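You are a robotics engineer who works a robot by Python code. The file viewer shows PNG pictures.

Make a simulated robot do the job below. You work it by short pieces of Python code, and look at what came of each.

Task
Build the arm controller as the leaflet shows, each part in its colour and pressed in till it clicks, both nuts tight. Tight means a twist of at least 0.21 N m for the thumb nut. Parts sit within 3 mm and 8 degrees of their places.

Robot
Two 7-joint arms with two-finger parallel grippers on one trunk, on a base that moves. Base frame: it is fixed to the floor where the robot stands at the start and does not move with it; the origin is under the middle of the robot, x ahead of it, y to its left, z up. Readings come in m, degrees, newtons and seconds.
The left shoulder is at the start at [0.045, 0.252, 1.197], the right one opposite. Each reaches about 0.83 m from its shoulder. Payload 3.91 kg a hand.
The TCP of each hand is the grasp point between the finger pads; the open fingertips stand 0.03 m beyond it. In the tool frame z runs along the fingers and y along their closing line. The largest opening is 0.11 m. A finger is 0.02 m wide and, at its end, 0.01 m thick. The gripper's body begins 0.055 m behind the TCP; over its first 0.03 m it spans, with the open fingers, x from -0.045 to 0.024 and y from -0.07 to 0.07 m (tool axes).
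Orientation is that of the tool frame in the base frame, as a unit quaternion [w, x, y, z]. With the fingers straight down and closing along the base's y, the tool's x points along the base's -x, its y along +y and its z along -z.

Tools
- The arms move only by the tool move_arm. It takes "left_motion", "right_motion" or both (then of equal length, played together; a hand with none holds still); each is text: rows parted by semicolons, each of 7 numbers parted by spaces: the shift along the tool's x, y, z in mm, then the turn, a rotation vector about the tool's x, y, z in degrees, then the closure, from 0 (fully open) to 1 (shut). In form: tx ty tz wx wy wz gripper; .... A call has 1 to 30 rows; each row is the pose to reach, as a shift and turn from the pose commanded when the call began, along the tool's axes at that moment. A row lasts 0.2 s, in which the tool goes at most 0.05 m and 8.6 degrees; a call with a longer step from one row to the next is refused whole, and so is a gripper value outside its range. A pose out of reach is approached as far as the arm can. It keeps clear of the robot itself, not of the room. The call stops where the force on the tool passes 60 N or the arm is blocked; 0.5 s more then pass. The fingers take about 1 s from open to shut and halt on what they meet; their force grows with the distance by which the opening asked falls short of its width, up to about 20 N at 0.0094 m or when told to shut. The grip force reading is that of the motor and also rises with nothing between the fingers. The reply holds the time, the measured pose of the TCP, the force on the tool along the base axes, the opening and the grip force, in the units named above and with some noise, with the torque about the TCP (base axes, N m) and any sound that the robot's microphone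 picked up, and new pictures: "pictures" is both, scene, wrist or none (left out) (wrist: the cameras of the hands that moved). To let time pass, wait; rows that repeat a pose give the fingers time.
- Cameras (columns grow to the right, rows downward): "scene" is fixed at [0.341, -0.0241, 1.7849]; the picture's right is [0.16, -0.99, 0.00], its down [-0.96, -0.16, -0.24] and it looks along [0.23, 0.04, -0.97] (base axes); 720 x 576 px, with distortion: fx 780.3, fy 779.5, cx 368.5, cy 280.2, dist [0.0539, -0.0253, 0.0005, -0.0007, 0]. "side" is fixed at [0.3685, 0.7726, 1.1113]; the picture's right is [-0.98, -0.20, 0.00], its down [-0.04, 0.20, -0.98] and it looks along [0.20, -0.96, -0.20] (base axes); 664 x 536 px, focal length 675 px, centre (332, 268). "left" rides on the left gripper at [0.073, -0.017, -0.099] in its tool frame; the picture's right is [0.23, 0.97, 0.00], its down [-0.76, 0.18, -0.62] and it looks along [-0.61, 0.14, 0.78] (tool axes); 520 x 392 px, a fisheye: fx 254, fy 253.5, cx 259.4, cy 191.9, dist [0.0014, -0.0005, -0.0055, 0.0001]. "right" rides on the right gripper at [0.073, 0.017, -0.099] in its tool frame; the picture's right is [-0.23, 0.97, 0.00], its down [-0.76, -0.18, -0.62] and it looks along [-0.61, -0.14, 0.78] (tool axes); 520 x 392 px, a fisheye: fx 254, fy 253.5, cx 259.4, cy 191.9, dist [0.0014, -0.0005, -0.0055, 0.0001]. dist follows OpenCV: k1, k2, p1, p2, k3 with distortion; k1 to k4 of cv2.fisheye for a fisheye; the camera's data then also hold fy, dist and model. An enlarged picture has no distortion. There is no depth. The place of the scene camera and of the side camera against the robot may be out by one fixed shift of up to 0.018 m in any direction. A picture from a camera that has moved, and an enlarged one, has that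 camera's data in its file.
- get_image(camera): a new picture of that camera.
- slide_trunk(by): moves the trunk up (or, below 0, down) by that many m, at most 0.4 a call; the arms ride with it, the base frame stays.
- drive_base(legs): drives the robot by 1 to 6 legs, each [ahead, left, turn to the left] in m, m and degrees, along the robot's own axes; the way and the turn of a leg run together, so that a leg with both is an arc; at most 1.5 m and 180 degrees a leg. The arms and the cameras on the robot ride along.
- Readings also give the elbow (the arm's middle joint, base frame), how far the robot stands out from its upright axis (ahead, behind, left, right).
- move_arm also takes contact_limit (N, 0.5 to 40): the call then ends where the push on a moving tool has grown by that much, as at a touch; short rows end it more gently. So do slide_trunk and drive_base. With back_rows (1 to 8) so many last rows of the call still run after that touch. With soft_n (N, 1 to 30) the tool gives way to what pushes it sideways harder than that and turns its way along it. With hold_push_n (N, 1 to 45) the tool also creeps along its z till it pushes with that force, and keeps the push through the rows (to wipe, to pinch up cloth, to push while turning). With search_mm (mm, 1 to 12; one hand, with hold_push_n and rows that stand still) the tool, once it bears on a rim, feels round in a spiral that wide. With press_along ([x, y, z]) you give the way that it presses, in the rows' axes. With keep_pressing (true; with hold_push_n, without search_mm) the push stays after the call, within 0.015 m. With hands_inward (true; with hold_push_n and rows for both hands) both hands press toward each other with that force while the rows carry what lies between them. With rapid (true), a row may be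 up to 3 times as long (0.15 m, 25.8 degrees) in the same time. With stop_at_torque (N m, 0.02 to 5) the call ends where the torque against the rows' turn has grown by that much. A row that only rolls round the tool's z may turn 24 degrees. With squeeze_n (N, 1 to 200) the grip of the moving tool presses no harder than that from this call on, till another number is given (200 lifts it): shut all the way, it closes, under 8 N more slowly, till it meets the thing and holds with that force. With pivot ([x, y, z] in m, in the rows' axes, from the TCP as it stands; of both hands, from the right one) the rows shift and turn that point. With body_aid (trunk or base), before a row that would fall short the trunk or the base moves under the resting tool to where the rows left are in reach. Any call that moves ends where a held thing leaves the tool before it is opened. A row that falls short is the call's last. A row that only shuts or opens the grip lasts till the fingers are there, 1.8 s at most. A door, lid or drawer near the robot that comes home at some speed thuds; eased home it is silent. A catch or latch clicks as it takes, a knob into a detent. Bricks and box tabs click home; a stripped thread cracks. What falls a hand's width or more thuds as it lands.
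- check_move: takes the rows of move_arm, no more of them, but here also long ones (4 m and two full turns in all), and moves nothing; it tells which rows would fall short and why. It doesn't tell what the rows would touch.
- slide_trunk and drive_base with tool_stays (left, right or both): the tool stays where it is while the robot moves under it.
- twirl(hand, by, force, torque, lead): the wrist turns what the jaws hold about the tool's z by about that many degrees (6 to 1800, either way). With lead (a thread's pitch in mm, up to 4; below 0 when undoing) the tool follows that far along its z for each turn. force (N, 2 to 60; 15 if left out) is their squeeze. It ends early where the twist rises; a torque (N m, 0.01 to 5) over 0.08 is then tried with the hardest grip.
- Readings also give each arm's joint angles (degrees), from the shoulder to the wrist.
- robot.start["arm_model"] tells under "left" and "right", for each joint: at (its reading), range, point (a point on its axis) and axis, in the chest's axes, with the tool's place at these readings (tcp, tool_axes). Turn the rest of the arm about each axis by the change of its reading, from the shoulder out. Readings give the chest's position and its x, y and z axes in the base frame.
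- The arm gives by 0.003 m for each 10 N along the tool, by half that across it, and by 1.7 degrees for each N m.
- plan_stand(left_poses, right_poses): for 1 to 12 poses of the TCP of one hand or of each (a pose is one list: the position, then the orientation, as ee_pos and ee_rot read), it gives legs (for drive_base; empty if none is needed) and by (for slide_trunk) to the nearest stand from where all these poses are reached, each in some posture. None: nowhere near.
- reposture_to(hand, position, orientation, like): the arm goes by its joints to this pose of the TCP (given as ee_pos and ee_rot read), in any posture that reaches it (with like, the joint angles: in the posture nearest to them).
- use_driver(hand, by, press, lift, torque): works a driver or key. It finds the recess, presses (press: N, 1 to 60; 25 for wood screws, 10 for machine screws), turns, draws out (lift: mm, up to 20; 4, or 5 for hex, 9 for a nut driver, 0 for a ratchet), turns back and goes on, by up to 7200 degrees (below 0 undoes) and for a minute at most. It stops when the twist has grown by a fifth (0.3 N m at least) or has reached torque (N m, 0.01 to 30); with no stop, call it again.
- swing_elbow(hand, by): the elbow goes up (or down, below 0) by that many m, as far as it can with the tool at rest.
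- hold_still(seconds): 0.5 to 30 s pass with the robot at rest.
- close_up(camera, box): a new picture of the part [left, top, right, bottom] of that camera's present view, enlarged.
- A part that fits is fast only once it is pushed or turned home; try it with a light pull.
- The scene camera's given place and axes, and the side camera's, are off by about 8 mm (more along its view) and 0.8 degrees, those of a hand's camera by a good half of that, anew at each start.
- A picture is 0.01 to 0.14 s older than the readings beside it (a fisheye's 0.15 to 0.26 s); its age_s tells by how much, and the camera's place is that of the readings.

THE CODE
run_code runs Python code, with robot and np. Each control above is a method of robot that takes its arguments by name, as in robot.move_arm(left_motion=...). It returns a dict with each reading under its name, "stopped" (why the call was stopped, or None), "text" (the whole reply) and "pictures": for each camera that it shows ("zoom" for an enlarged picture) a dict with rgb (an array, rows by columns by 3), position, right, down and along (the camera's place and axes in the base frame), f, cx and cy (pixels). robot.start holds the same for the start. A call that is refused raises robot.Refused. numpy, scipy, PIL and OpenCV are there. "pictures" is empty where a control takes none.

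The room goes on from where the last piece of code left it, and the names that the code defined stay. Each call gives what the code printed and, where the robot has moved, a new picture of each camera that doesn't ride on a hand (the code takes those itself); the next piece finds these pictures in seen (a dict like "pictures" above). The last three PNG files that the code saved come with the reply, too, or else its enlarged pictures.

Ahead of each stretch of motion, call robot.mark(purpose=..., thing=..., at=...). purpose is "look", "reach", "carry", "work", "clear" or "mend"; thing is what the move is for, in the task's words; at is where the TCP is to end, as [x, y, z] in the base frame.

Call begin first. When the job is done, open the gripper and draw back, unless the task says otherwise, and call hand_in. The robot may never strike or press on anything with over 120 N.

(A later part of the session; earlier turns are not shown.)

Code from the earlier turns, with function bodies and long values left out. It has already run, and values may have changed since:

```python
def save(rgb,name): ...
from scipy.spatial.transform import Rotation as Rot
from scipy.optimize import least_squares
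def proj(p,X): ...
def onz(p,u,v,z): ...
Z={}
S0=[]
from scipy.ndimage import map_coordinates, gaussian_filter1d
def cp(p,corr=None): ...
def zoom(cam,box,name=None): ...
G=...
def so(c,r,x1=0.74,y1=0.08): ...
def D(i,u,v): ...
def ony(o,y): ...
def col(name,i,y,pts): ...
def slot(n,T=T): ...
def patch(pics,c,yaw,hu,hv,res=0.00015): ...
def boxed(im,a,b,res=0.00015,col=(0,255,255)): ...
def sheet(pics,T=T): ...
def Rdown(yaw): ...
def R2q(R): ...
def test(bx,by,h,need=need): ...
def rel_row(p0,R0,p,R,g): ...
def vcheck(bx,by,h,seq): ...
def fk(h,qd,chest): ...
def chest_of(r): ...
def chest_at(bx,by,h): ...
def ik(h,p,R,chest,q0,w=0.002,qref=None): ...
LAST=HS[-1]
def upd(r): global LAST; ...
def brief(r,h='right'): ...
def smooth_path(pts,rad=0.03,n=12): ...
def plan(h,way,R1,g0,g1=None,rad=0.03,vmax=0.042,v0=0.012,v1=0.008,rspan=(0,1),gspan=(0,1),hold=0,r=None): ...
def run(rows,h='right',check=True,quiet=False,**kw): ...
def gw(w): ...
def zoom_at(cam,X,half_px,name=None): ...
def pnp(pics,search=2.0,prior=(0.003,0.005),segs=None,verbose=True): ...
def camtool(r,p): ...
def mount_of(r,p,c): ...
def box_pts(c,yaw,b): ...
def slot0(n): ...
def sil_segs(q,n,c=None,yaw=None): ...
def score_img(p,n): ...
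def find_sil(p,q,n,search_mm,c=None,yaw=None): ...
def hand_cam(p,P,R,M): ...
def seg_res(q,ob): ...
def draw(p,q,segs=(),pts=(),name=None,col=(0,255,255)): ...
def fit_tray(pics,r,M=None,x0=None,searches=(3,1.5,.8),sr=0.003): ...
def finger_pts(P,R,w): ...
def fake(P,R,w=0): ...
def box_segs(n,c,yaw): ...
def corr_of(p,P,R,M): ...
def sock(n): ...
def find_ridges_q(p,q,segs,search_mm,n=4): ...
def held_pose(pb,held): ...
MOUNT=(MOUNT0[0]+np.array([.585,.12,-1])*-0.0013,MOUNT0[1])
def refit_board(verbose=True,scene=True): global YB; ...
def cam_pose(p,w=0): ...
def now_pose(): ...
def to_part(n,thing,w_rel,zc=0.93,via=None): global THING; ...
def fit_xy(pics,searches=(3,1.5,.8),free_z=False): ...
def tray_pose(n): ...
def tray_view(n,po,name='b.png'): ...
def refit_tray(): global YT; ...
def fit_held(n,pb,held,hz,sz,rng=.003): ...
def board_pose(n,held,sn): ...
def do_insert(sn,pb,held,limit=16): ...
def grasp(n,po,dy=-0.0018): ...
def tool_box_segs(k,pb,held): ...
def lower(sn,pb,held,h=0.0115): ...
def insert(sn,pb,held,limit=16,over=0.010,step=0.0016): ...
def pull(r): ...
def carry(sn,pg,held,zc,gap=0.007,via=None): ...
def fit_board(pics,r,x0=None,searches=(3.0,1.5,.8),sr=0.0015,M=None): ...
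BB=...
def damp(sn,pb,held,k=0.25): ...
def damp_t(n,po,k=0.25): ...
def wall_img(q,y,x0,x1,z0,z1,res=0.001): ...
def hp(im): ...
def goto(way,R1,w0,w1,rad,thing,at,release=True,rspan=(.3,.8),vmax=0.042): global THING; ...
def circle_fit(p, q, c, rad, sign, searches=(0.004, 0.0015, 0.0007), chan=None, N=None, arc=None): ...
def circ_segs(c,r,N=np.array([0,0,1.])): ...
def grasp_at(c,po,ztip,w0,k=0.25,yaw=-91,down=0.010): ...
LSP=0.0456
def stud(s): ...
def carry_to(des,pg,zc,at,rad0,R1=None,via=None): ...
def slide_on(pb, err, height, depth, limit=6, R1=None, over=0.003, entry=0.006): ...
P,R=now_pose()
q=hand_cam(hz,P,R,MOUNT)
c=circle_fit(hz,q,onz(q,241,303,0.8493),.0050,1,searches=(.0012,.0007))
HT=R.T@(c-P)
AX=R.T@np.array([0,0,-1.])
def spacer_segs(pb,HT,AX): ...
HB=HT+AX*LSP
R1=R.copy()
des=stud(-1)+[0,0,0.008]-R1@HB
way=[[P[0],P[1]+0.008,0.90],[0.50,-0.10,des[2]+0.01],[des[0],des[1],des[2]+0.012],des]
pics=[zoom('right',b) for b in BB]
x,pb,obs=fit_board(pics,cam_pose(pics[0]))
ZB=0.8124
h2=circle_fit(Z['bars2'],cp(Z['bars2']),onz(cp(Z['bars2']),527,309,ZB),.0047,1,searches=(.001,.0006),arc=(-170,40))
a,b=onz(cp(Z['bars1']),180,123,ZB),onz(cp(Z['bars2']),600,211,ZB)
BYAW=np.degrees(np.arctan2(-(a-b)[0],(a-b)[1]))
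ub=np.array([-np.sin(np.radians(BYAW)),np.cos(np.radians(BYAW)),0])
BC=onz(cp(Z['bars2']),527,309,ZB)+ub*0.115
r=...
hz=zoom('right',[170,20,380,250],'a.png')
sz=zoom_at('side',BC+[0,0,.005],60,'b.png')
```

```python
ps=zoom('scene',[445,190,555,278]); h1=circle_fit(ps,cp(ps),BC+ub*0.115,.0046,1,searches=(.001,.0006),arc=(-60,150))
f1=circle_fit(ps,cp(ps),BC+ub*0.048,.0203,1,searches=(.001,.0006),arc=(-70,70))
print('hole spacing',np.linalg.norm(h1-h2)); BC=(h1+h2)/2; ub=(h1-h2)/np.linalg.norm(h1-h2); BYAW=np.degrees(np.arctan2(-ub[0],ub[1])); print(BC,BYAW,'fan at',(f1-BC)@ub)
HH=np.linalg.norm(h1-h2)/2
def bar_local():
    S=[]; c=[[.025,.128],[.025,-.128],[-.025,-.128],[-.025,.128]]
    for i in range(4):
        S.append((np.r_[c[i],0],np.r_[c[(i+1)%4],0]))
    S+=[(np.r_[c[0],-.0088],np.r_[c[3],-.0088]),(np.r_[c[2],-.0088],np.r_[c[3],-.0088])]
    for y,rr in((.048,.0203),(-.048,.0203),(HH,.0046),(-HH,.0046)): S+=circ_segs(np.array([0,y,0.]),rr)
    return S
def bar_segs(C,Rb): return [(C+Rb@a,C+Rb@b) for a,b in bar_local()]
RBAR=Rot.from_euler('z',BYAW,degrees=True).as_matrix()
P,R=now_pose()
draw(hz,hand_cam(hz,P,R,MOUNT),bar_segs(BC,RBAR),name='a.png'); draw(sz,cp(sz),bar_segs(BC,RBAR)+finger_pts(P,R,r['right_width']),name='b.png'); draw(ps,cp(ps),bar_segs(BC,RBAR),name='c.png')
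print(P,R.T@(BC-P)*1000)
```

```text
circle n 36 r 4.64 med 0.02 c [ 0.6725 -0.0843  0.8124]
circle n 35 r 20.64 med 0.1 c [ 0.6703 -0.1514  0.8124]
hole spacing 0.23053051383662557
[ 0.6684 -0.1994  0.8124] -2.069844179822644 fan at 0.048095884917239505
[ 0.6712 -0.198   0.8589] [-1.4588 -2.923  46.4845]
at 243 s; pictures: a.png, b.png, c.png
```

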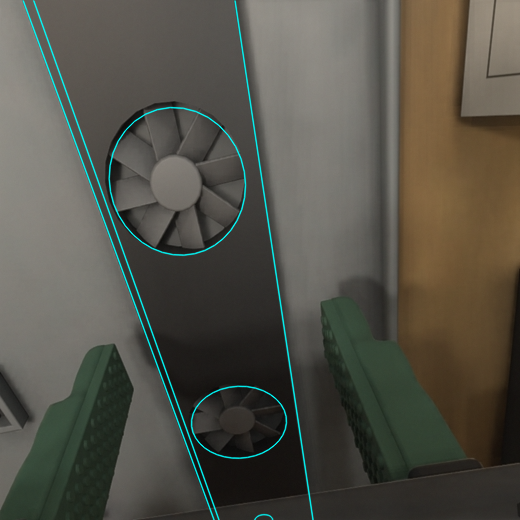

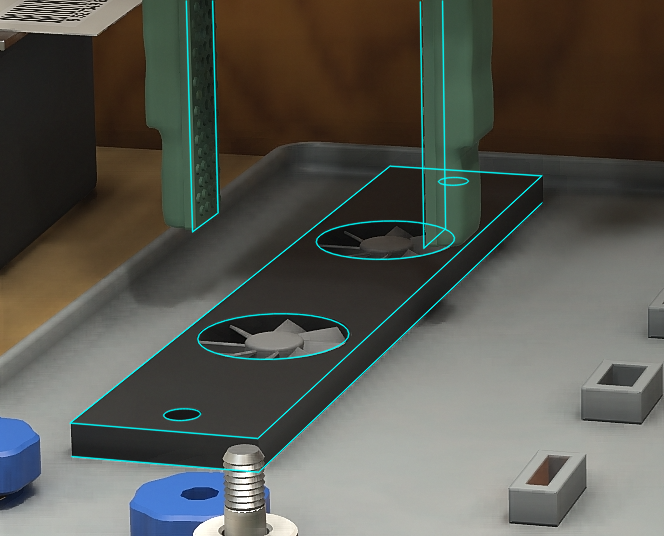

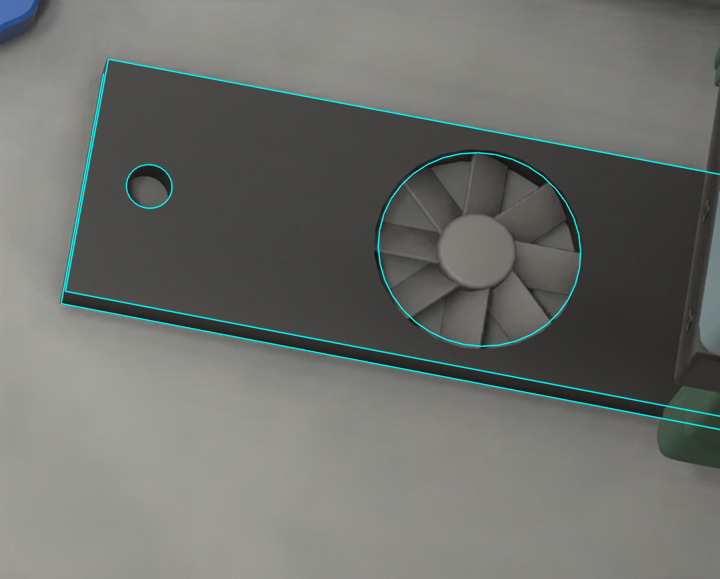

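```python
Pt=P+[0.0006,-0.001,0.0001]
rows,shut=grasp_at(BC,(Pt,R),0.8052,0.066,yaw=-90+BYAW,down=0.008)
r=run(rows+[shut]*2)
P,R=now_pose()
hz=zoom('right',[170,20,380,250]); sz=zoom_at('side',BC+[0,0,.005],60); ps=zoom('scene',[445,190,555,278])
draw(hz,hand_cam(hz,P,R,MOUNT),bar_segs(BC,RBAR),name='a.png'); draw(sz,cp(sz),bar_segs(BC,RBAR)+finger_pts(P,R,r['right_width']),name='b.png'); draw(ps,cp(ps),bar_segs(BC,RBAR),name='c.png')
print(P,R.T@(BC-P)*1000,np.degrees(R[:2,2]))
```

```text
t=244.8 pos=[ 0.6675 -0.1994  0.8328] yaw=-92.11 tilt=[-0.   -0.16] w=0.0497 gf=19.9 F=[0.8, -0.8, 0.2] Fm=[0.07, 0.37, 0.35] M=[0.01, -0.02, -0.03] stop=None ["right joints allow a turn about the tool's z of: [240.0, -100.0]"]
[ 0.6671 -0.199   0.8333] [-0.3781  1.2674 20.8634] [ 0.0878 -0.044 ]
at 245 s; pictures: scene, side, a.png, b.png, c.png
```

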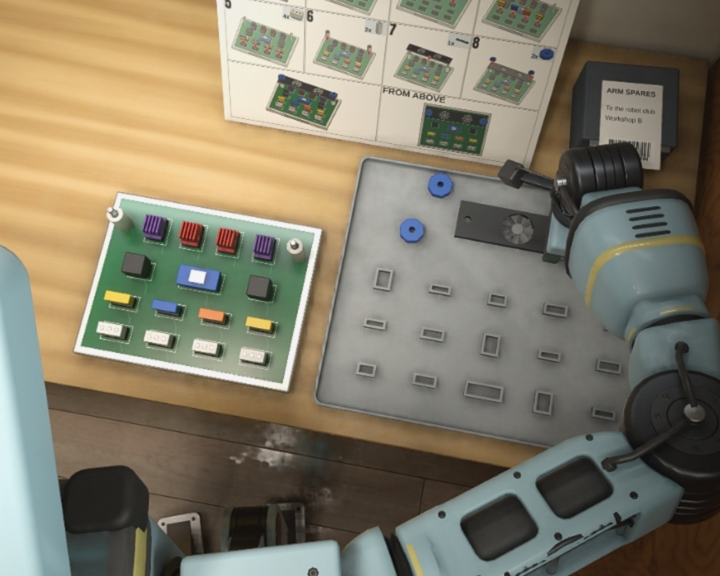

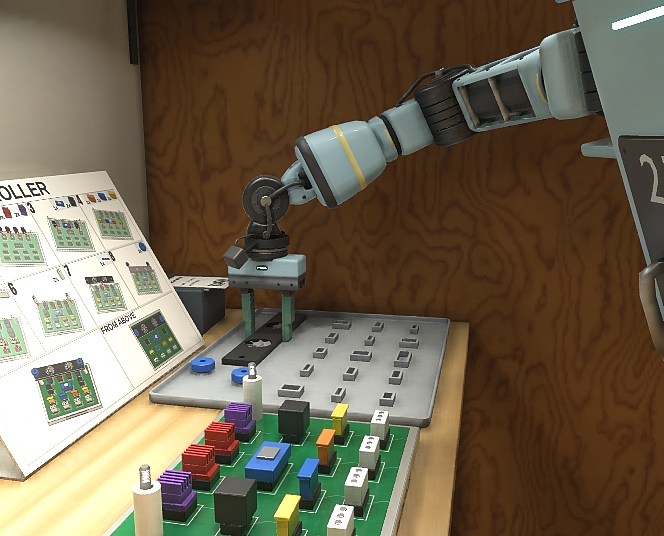

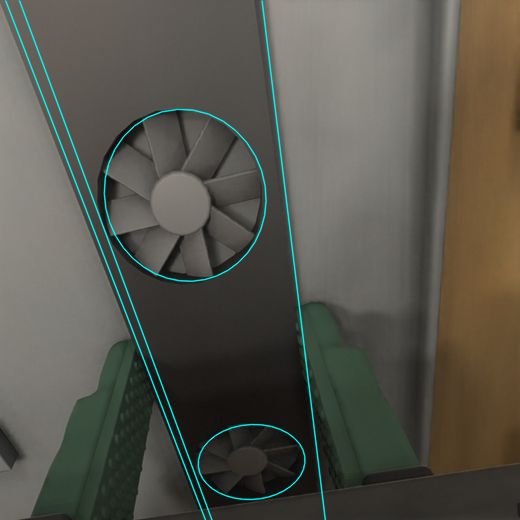

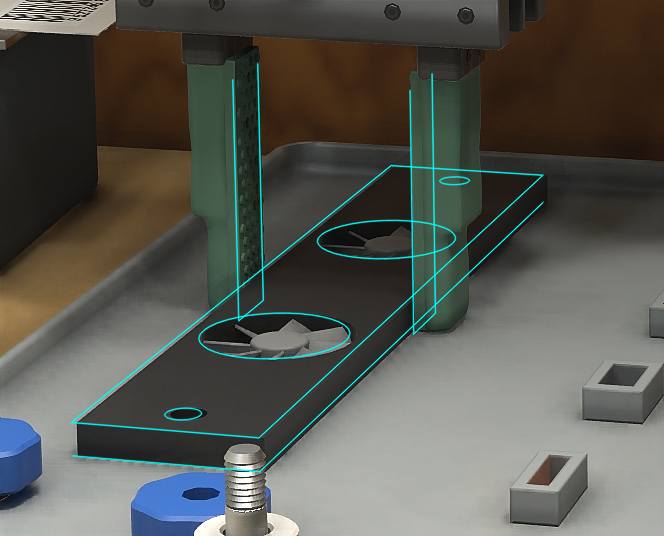

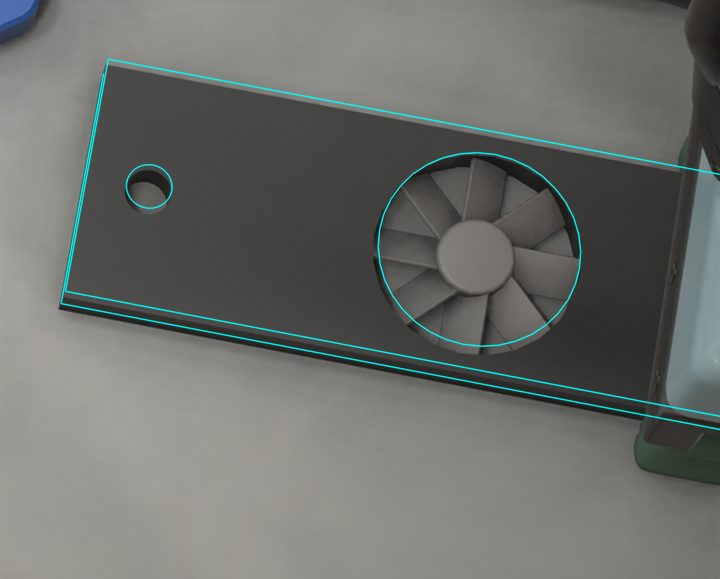

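```python
BC2=BC+np.array([-0.0013,0.0001,0]); BT=R.T@(BC2-P); BR=R.T@RBAR; print(BT*1000)
def bar_target(h):
    C=(stud(1)+stud(-1))/2+[0,0,h+0.0088]; Rb=Rot.from_euler('z',G['ba']).as_matrix(); Rt=Rb@BR.T
    return C-Rt@BT,Rt
des,Rt=bar_target(0.009)
robot.mark(purpose='carry',thing='fan bar',at=[float(v) for v in bar_target(-0.0165)[0]])
way=[[P[0],P[1],0.945],[des[0],des[1],0.945],des]
r=run(plan('right',way,Rt,1.0,rad=[0.07,0.02],vmax=0.035,v0=0.005,v1=0.004,rspan=(.3,.8),hold=3,r=fake(P,R)))
pics=[zoom('right',b) for b in BB]; x,pb,obs=fit_board(pics,cam_pose(pics[0]))
def bar_pose(pb): return pb[0]+pb[1]@BT,pb[1]@BR
def bar_err(C,Rb):
    for s in(1,-1): print('hole',s,'- stud tip',((C+Rb@np.array([0,s*HH,-.0088])-stud(s))*1000).round(2))
bar_err(*bar_pose(pb))
studs=circ_segs(stud(1),.003)+circ_segs(stud(-1),.003)
hz=zoom('right',[170,20,380,250]); s1=zoom_at('side',stud(1)+[0,0,.012],62); s2=zoom_at('side',stud(-1)+[0,0,.012],50)
draw(hz,hand_cam(hz,*pb,MOUNT),bar_segs(*bar_pose(pb)),name='a.png'); draw(s1,cp(s1),bar_segs(*bar_pose(pb))+studs,name='b.png'); draw(s2,cp(s2),bar_segs(*bar_pose(pb))+studs,name='c.png');
```

```text
[-0.3243 -0.0353 20.8614]
t=249.3 pos=[0.5881 0.2397 0.9217] yaw=-91.62 tilt=[-0.08  0.24] w=0.0497 gf=20.3 F=[-0.4, 0.2, -1.6] Fm=[-0.23, -0.1, -1.31] M=[0.04, 0.01, -0.03] stop=None ["right joints allow a turn about the tool's z of: [180.0, -160.0]"]
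board fit n 142 med 0.17 fit-cam mm [-1.38  0.4   0.11] deg [-0.04 -0.01 -0.05]
hole 1 - stud tip [ 1.83 -0.72 10.25]
hole -1 - stud tip [ 0.52 -1.21  8.52]
at 249 s; pictures: scene, side, a.png, b.png, c.png
```

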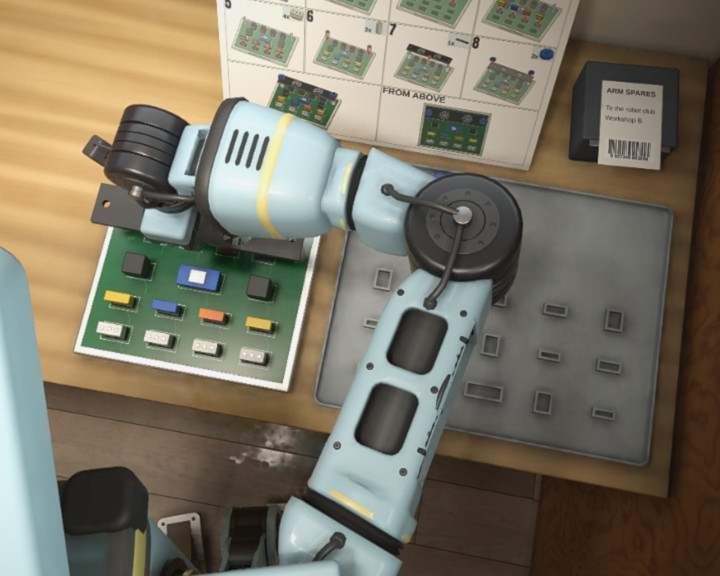

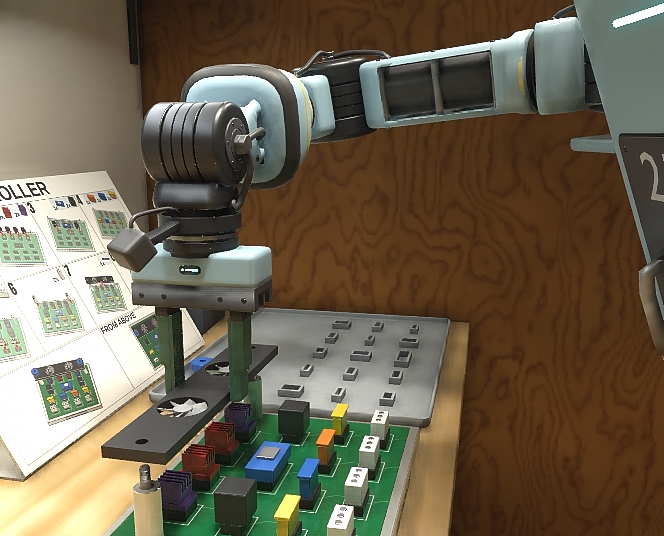

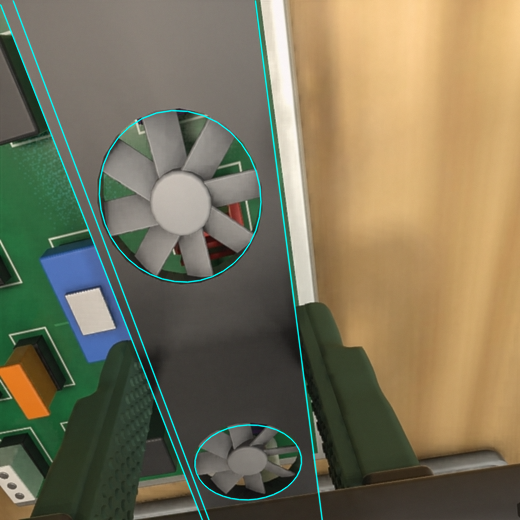

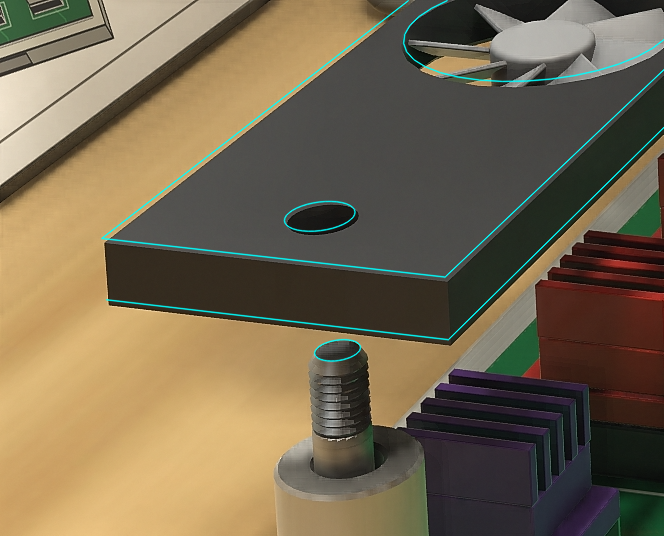

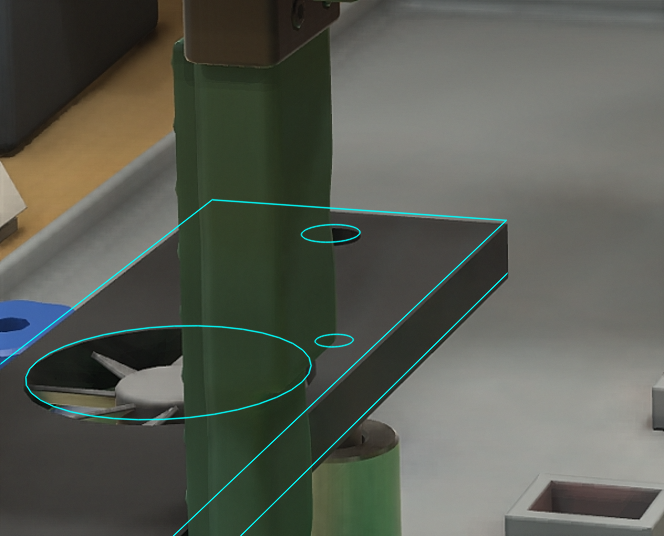

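```python
BT=BT+[0,0,0.0005]
def bar_rows(pb,hs,k=0.3):
    d0,Rt=bar_target(0); e=pb[0]-d0; e[2]=0
    return [rel_row(pb[0]-k*e,pb[1],bar_target(h)[0],Rt,1.0) for h in hs]
r=run(bar_rows(pb,[0.007,0.005,0.003,0.003,0.003,0.003]),check=False)
pics=[zoom('right',b) for b in BB]; x,pb,obs=fit_board(pics,cam_pose(pics[0])); bar_err(*bar_pose(pb))
s1=zoom_at('side',stud(1)+[0,0,.006],62); ps=zoom('scene',[75,170,155,234])
draw(s1,cp(s1),bar_segs(*bar_pose(pb))+studs,name='b.png'); draw(ps,cp(ps),bar_segs(*bar_pose(pb))+studs,name='c.png');
```

```text
t=250.6 pos=[0.588  0.242  0.9163] yaw=-91.13 tilt=[-0.16 -0.16] w=0.0497 gf=20.1 F=[0.2, -1.1, -1.5] Fm=[-0.18, -0.26, -1.08] M=[0.04, -0.03, 0.0] stop=None ["right joints allow a turn about the tool's z of: [190.0, -170.0]"]
board fit n 134 med 0.21 fit-cam mm [-0.51  1.4   0.76] deg [ 0.13 -0.02 -0.01]
hole 1 - stud tip [0.13 0.71 3.75]
hole -1 - stud tip [0.92 0.16 4.37]
at 251 s; pictures: scene, side, b.png, c.png
```

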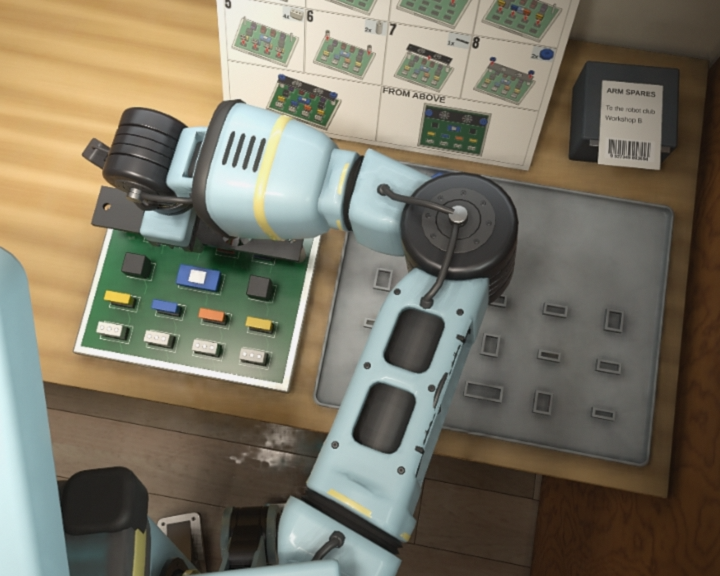

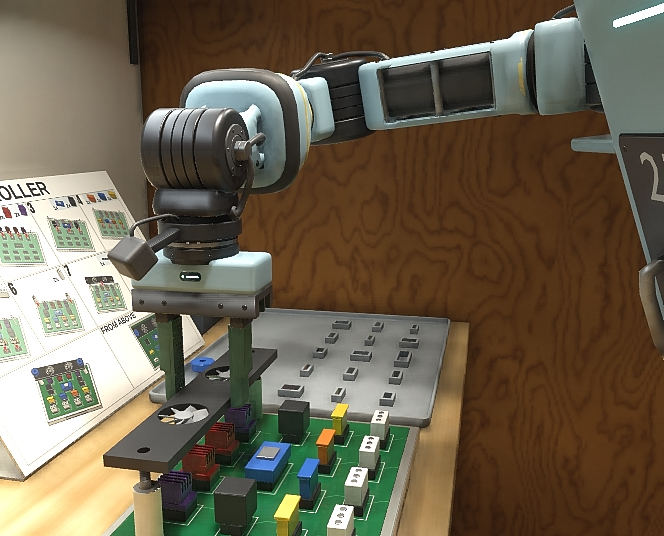

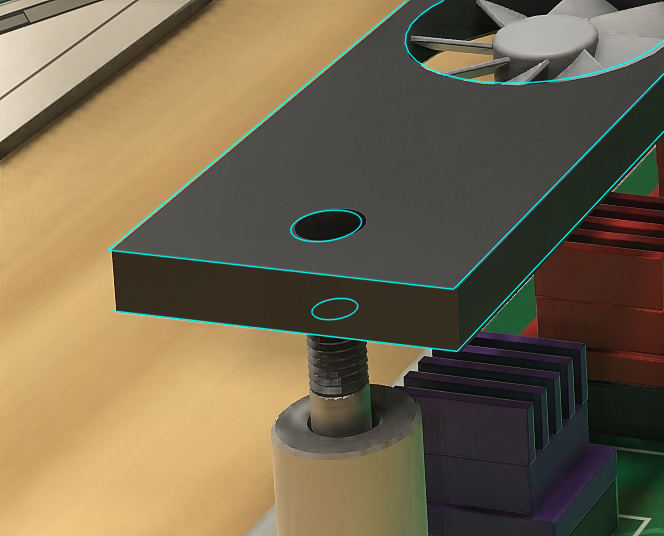

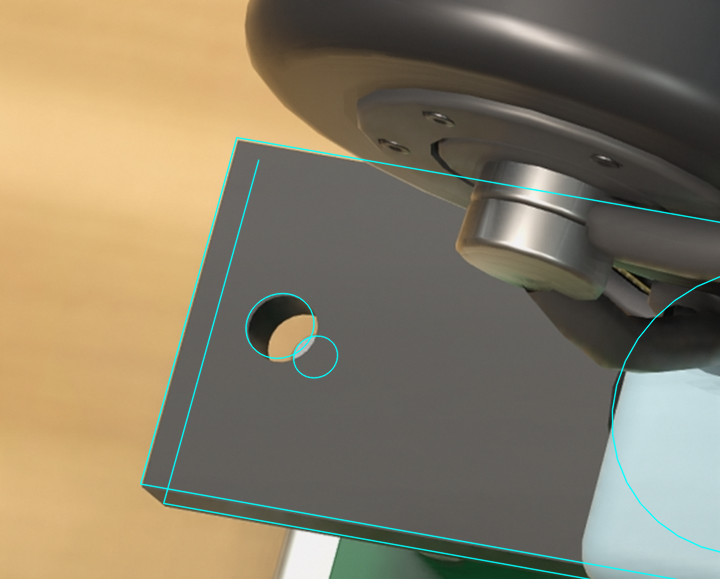

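```python
z0=LAST['right_ee_pos'][2]
r=run(bar_rows(pb,[0.002,0.0005,-0.001,-0.0025,-0.004,-0.006,-0.009,-0.012,-0.014,-0.0155,-0.017,-0.0185,-0.020],k=0.5),check=False,contact_limit=3)
print('went down',(z0-r['right_ee_pos'][2])*1000)
pics=[zoom('right',b) for b in BB]; x,pb,obs=fit_board(pics,cam_pose(pics[0])); bar_err(*bar_pose(pb))
s1=zoom_at('side',stud(1)-[0,0,.01],62,'a.png'); s2=zoom_at('side',stud(-1)-[0,0,.01],50,'b.png'); ps=zoom('scene',[75,170,155,234],'c.png')
```

```text
t=253.4 pos=[0.5864 0.2422 0.8957] yaw=-91.30 tilt=[ 0.08 -0.24] w=0.0497 gf=19.6 F=[0.8, -0.4, -1.0] Fm=None M=[0.0, 0.0, -0.02] stop=stopped in row 11 (right hand): the force on the tool changed by as much as was asked; the commanded pose now lies on the row's line, as far along as the tool got ["right joints allow a turn about the tool's z of: [180.0, -170.0]", "stopped in row 11 (right hand): the force on the tool changed by as much as was asked; the commanded pose now lies on the row's line, as far along as the tool got"]
went down 20.59999999999995
board fit n 119 med 0.14 fit-cam mm [-0.63 -0.6   0.71] deg [-0.02  0.02  0.  ]
hole 1 - stud tip [ -0.38   0.63 -16.05]
hole -1 - stud tip [ -0.54   0.1  -15.93]
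at 253 s; pictures: scene, side, a.png, b.png, c.png
```

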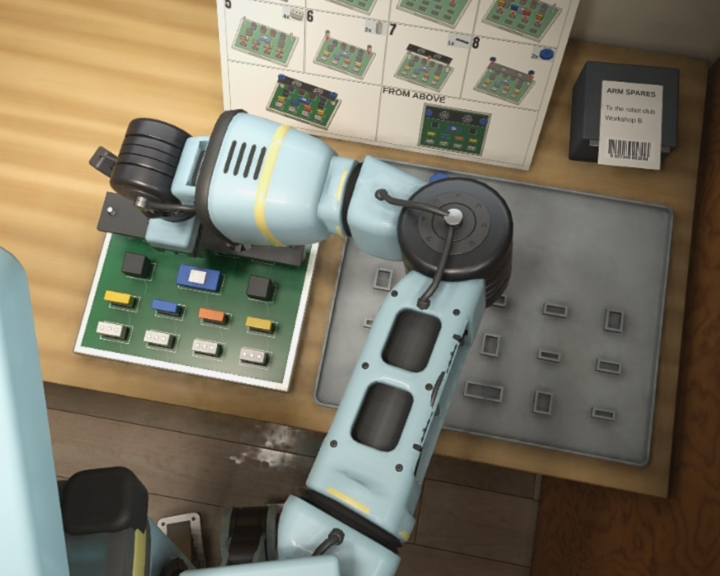

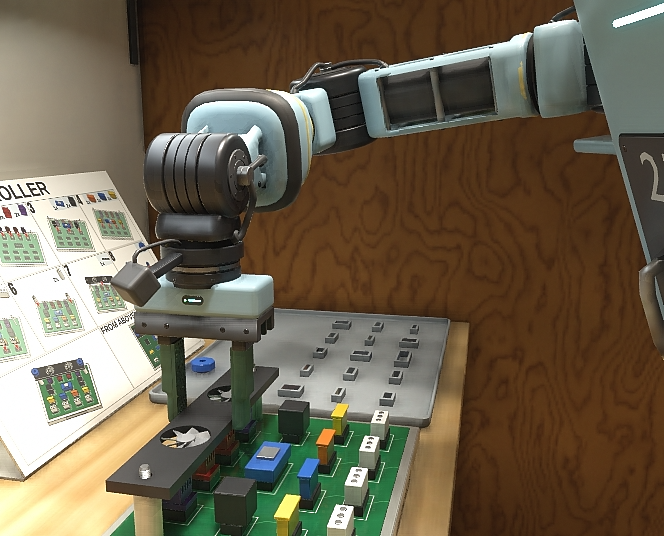

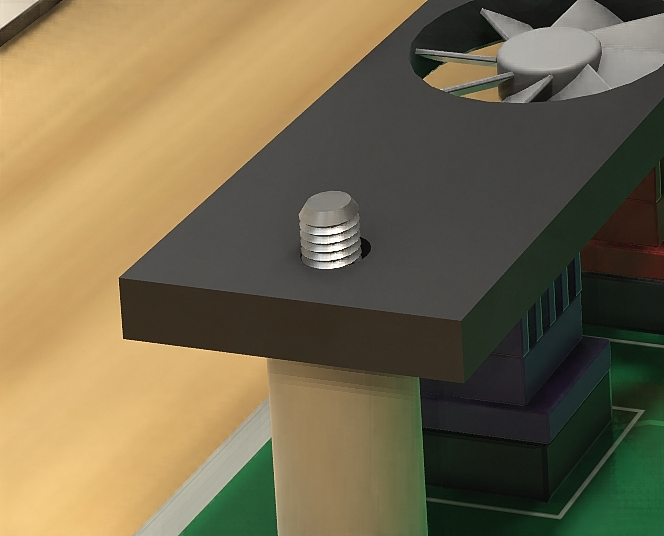

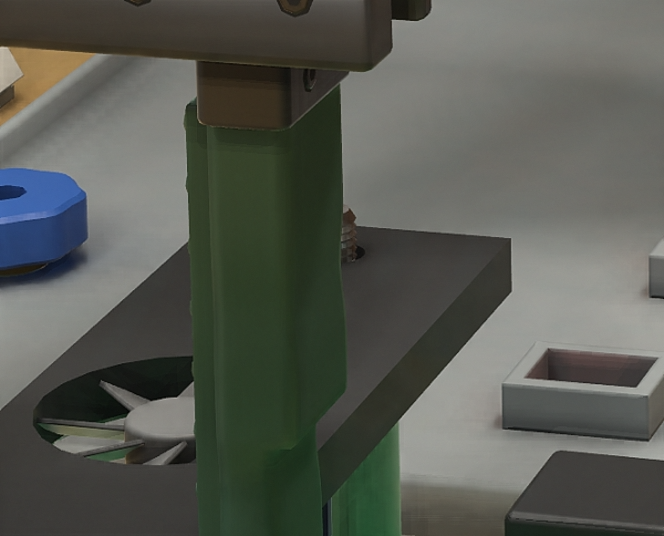

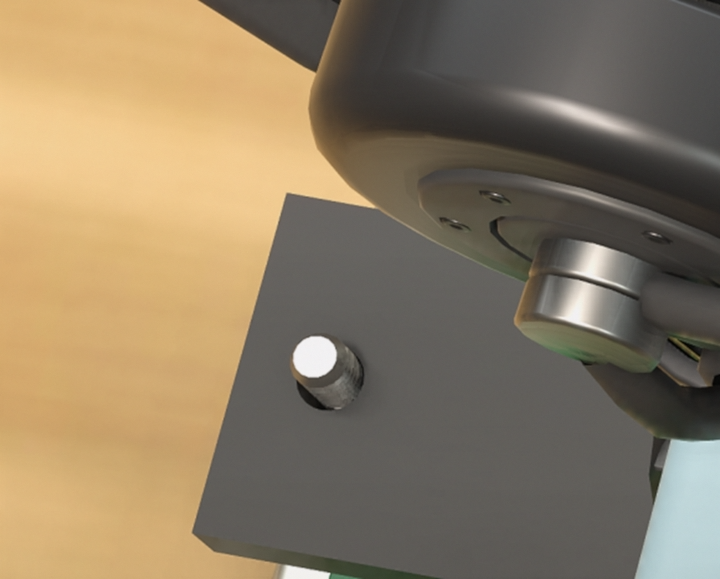

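```python
N1=np.array([0.6421,-0.0141,0.8185]); N2=np.array([0.7098,-0.0419,0.8185]); ims=[]
for c in(N1,N2):
    im=patch(S0,c,0,.036,.036,res=0.00012); ims.append(im)
    S=np.log(im[...,2]+6.)-np.log(im[...,0]+6.); cy=cx=(im.shape[0]-1)/2; out=[]
    for th in np.arange(-90,91,5):
        rr=np.arange(100,170,.25); I=map_coordinates(S,[cy-rr*np.cos(np.radians(th)),cx-rr*np.sin(np.radians(th))],order=1)
        out.append((int(th),round(float(rr[np.argmin(gaussian_filter1d(I,4,order=1))]*.12),1)))
    print(out)
save(np.hstack(ims),'a.png')
```

```text
[(-90, 15.7), (-85, 15.4), (-80, 15.4), (-75, 15.5), (-70, 15.8), (-65, 16.0), (-60, 16.1), (-55, 15.9), (-50, 15.6), (-45, 15.3), (-40, 15.0), (-35, 15.0), (-30, 15.1), (-25, 15.4), (-20, 15.7), (-15, 15.9), (-10, 15.8), (-5, 15.6), (0, 15.3), (5, 15.0), (10, 14.9), (15, 15.1), (20, 15.4), (25, 15.8), (30, 16.0), (35, 16.1), (40, 15.9), (45, 15.5), (50, 15.3), (55, 15.1), (60, 15.3), (65, 15.6), (70, 16.0), (75, 16.3), (80, 16.4), (85, 16.3), (90, 16.1)]
[(-90, 15.7), (-85, 16.1), (-80, 16.3), (-75, 16.3), (-70, 16.1), (-65, 15.8), (-60, 15.4), (-55, 15.2), (-50, 15.2), (-45, 15.4), (-40, 15.8), (-35, 16.0), (-30, 16.2), (-25, 16.0), (-20, 15.8), (-15, 15.4), (-10, 15.2), (-5, 15.3), (0, 15.5), (5, 15.8), (10, 16.1), (15, 16.3), (20, 16.1), (25, 15.8), (30, 15.5), (35, 15.3), (40, 15.2), (45, 15.5), (50, 15.8), (55, 16.2), (60, 16.4), (65, 16.2), (70, 16.0), (75, 15.7), (80, 15.5), (85, 15.4), (90, 15.7)]
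at 253 s; pictures: a.png
```

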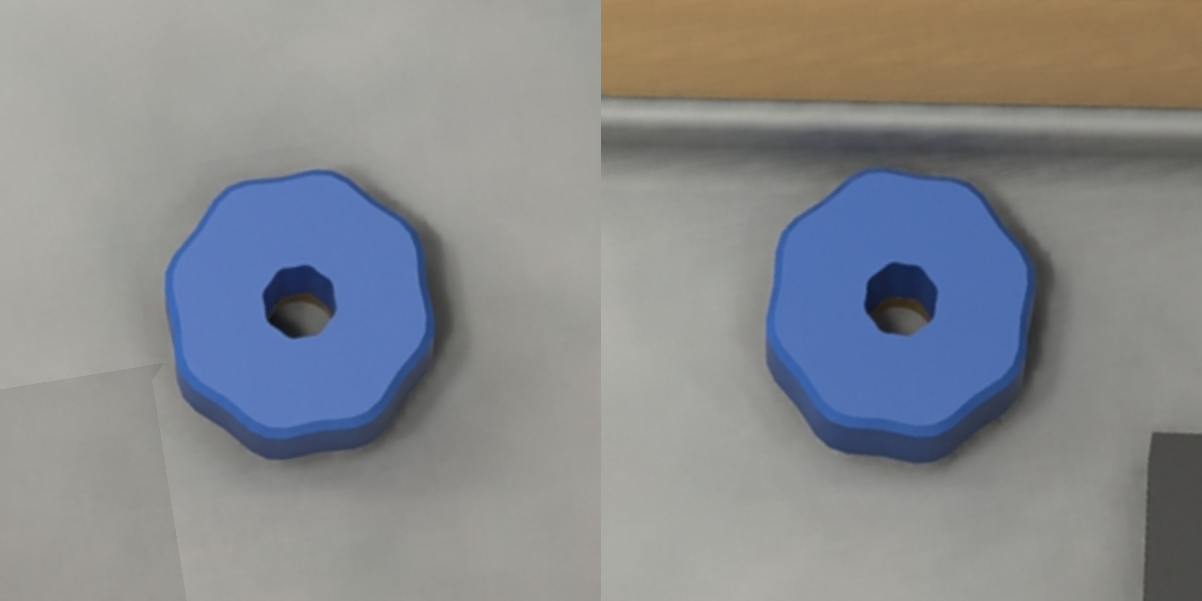

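```python
N1=N1+[0.0015,0.0001,0]; N2=N2+[0.0015,0.0001,0]
r=goto([[0,0,0.94],[0.60,0.10,0.94],[N1[0],N1[1],0.92],[N1[0],N1[1],0.862]],Rdown(9),0.062,0.044,[0.018,0.05,0.03],'thumb nut',[N1[0],N1[1],0.8385],rspan=(.18,.88))
print(r['right_joint angles'])
hz=zoom('right',[190,80,340,230],'a.png'); sz=zoom_at('side',N1+[0,0,.005],50)
P,R=now_pose(); draw(sz,cp(sz),finger_pts(P,R,r['right_width'])+circ_segs(N1,.0155),name='b.png'); print(P,camtool(r,hz))
```

```text
t=258.4 pos=[ 0.6442 -0.0162  0.8623] yaw=8.72 tilt=[-0.11 -0.12] w=0.0442 gf=0.0 F=[0.1, 0.1, 0.7] Fm=[0.0, -0.02, 0.22] M=[0.04, -0.01, -0.05] stop=None ["right joints allow a turn about the tool's z of: [310.0, -30.0]"]
[101.2, 67.0, -102.2, 100.0, -97.5, 70.4, -138.9]
[ 0.6435 -0.0168  0.8634] (array([  73.8206,   17.2726, -100.7738]), array([ 0.0723, -0.1135, -0.0373]))
at 258 s; pictures: scene, side, a.png, b.png
```

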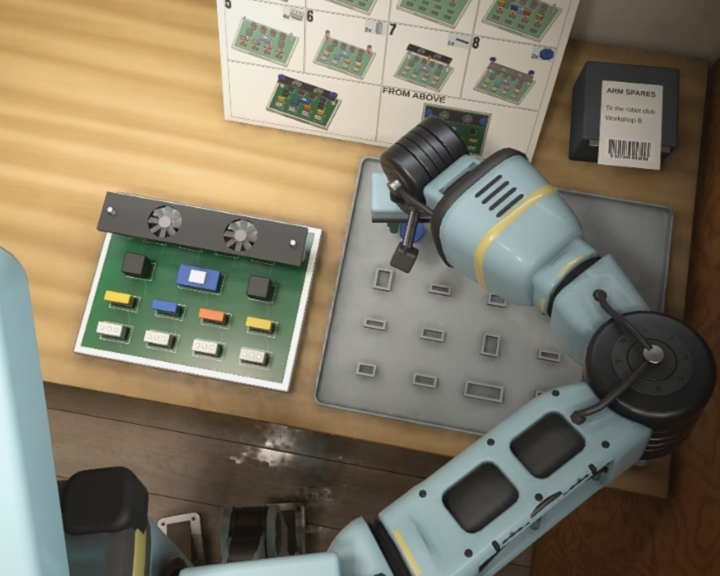

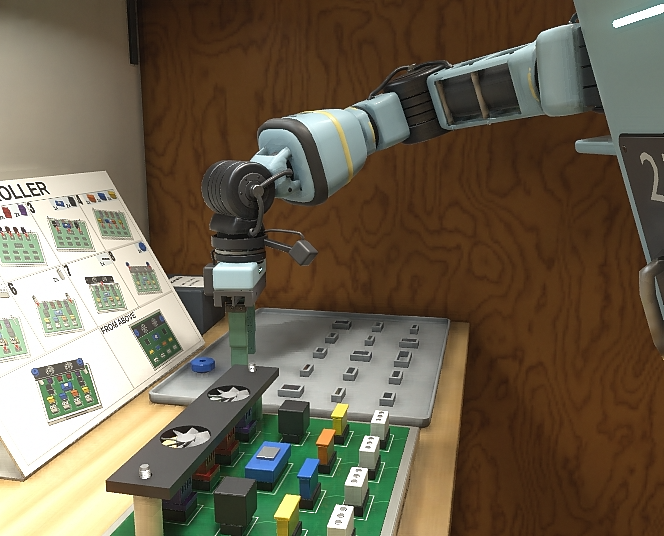

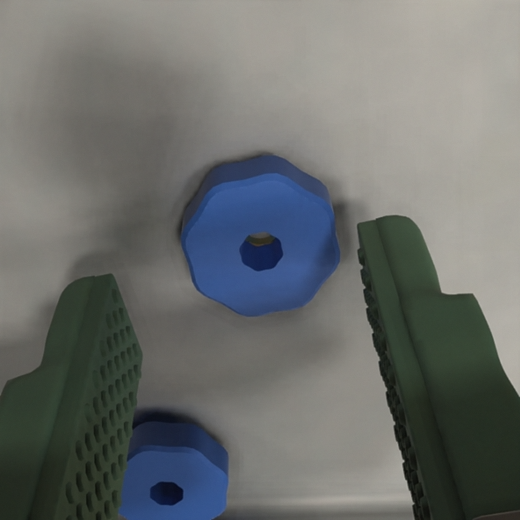

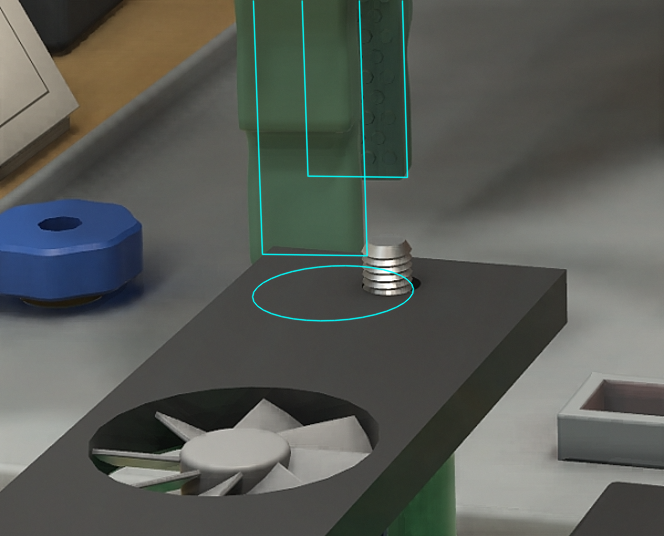

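```python
def nut_segs(c,ph,N=np.array([0,0,1.])):
    th=np.radians(np.arange(0,361,5)); rr=.0157+.00055*np.cos(8*(th-np.radians(ph))); o=[]
    for z,dr in((0,-.001),(-.001,0),(-.0105,0)):
        Pp=c+np.stack([(rr+dr)*np.cos(th),(rr+dr)*np.sin(th),np.full(len(th),z)],1); o+=list(zip(Pp[:-1],Pp[1:]))
    return o+circ_segs(c,.0042)
def blue_edge(im): return np.log(im[...,2]+8)-0.0*np.log(im[...,0]+8)
def find_nut(hz,pose,guess,z):
    q=hand_cam(hz,*pose,MOUNT); g=np.array([guess[0],guess[1],z])
    # outer outline against the ground: far and side parts are the top rim
    im=np.asarray(hz['rgb']).astype(float); S=np.log(im[...,2]+8)-np.log(im[...,0]+8); c=g.copy()
    a0=np.arctan2(-pose[1][1,0],-pose[1][0,0]); ph=0
    for sm in(.005,.002):
        pts=[]
        for th in a0+np.radians(np.arange(-85,86,4)):
            d=np.array([np.cos(th),np.sin(th),0]); rr=np.arange(.0157-sm,.0157+sm,.00004); uv=proj(q,c-[0,0,.0009]+rr[:,None]*d)
            I=map_coordinates(S,[uv[:,1],uv[:,0]],order=1,mode='nearest'); gq=-gaussian_filter1d(I,4,order=1); j=np.argmax(gq)
            if gq[j]>0.01: pts.append((c+rr[j]*d)[:2])
        pts=np.array(pts); best=None
        for p0 in(0,15,30):
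            def f(x):
                e=pts-x[:2]; return (np.linalg.norm(e,axis=1)-.0157-.00055*np.cos(8*(np.arctan2(e[:,1],e[:,0])-x[2])))/.0002
            s=least_squares(f,[c[0],c[1],np.radians(p0)],x_scale=[.001,.001,.1],loss='cauchy')
            if best is None or s.cost<best.cost: best=s
        c[:2]=best.x[:2]; ph=np.degrees(best.x[2])
    print('nut',c,'phase',round(ph%45,1),'n',len(pts),'med',np.median(np.abs(best.fun)).round(2),'in tool',(pose[1].T@(c-pose[0])*1000).round(2))
    return c,ph
P[2]-=0.0002
c,ph=find_nut(hz,(P,R),N1,0.8185); draw(hz,hand_cam(hz,P,R,MOUNT),nut_segs(c,ph),name='a.png')
rows,shut=grasp_at(c,(P,R),0.8088,0.044,yaw=9,down=0.008)
r=run(rows+[rows[-1]]*2)
P,R=now_pose(); hz=zoom('right',[195,105,335,245])
c,ph=find_nut(hz,(P,R),N1,0.8185); draw(hz,hand_cam(hz,P,R,MOUNT),nut_segs(c,ph),name='b.png')
```

```text
nut [ 0.644  -0.0132  0.8185] phase 31.4 n 43 med 0.32 in tool [-1.16  3.59 44.7 ]
t=259.5 pos=[ 0.6433 -0.0136  0.8388] yaw=9.29 tilt=[-0.1  -0.12] w=0.0442 gf=0.1 F=[0.3, -0.5, -0.2] Fm=[0.14, 0.23, -0.12] M=[-0.01, -0.02, 0.0] stop=None ["right joints allow a turn about the tool's z of: [310.0, -30.0]"]
nut [ 0.6451 -0.0135  0.8185] phase 31.4 n 43 med 0.32 in tool [-0.69 -0.55 19.08]
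at 260 s; pictures: scene, side, a.png, b.png
```

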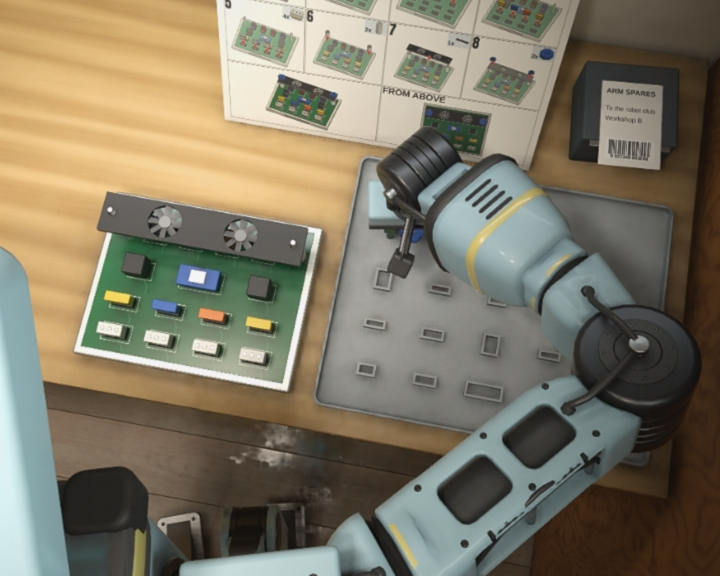

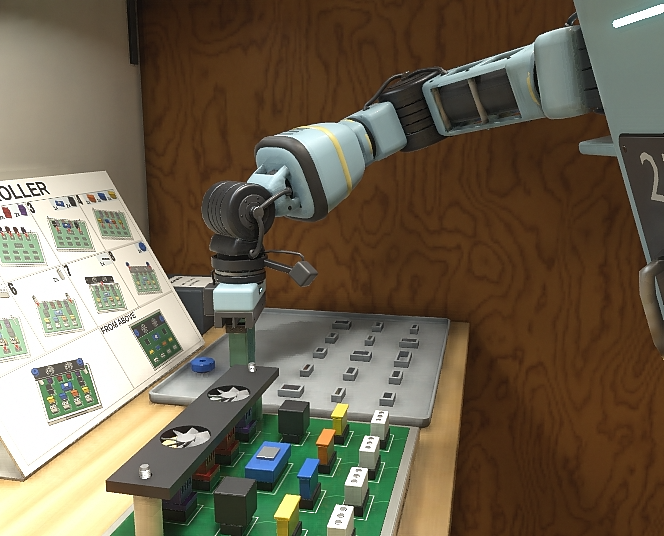

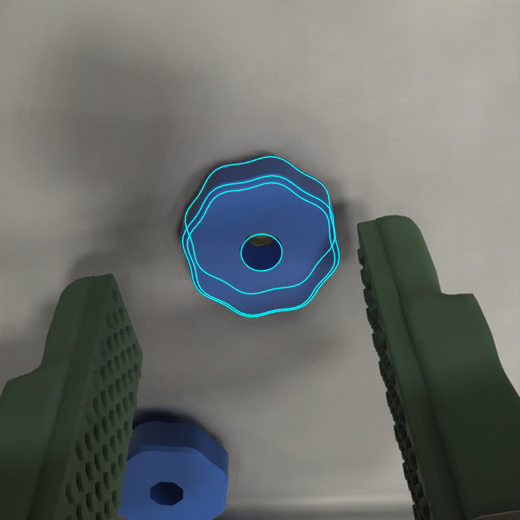

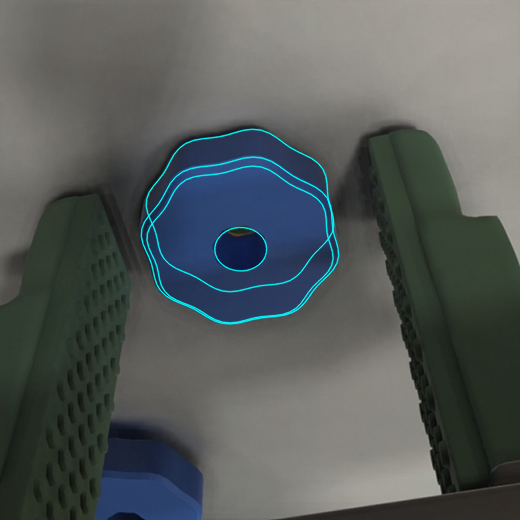

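```python
r=run(["0 0 0 0 0 0 1"],check=False); r_n=r
P,R=now_pose(); hz=zoom('right',[195,105,335,245]); 
NT=np.array([-0.0008,-0.0002,0.0195]); NH=0.0148; NPH=ph-np.degrees(np.arctan2(-R[1,0],-R[0,0]))
Rt=Rdown(9); des=stud(-1)+[0,0,0.008+NH]-Rt@NT
r=carry_to(des,(P,R),des[2]+0.012,stud(-1)+[0,0,NH-0.002]-Rt@NT,0.06,R1=Rt)
def nut_view(s):
    pics=[zoom('right',b) for b in BB]; x,pb,obs=fit_board(pics,cam_pose(pics[0]))
    hz=zoom('right',[195,105,335,245]); sz=zoom_at('side',stud(s)+[0,0,.014],50 if s<0 else 62)
    c=pb[0]+pb[1]@NT; yw=np.degrees(np.arctan2(-pb[1][1,0],-pb[1][0,0])); sg=nut_segs(c,NPH+yw)+circ_segs(stud(s),.003)
    print('nut bottom - stud tip',((c-[0,0,NH]-stud(s))*1000).round(2),'tilt',np.degrees(pb[1][:2,2]).round(2))
    draw(hz,hand_cam(hz,*pb,MOUNT),sg,name='a.png'); draw(sz,cp(sz),sg+circ_segs(c-[0,0,NH],.009)+finger_pts(*pb,LAST['right_width']),name='b.png'); save(sz['rgb'],'c.png')
    return pb,hz,sz
pb,hz,sz=nut_view(-1)
```

```text
t=260.3 pos=[ 0.6432 -0.0135  0.8389] yaw=9.18 tilt=[ 0.12 -0.11] w=0.0293 gf=19.7 F=[0.3, -0.1, -0.6] Fm=[-0.01, 0.06, 0.06] M=[-0.02, 0.02, -0.01] stop=None ["right joints allow a turn about the tool's z of: [310.0, -30.0]"]
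t=262.8 pos=[0.5795 0.1262 0.9263] yaw=9.18 tilt=[-0.26  0.32] w=0.0293 gf=20.1 F=[-0.8, 0.1, -0.6] Fm=[0.01, -0.01, -0.26] M=[-0.03, -0.01, 0.01] stop=None ["right joints allow a turn about the tool's z of: [280.0, -60.0]"]
board fit n 121 med 0.19 fit-cam mm [-0.58  0.4   0.29] deg [ 0.01 -0.01  0.07]
nut bottom - stud tip [-3.91 -1.13 10.75] tilt [-0.19  0.32]
at 263 s; pictures: scene, side, a.png, b.png, c.png
```

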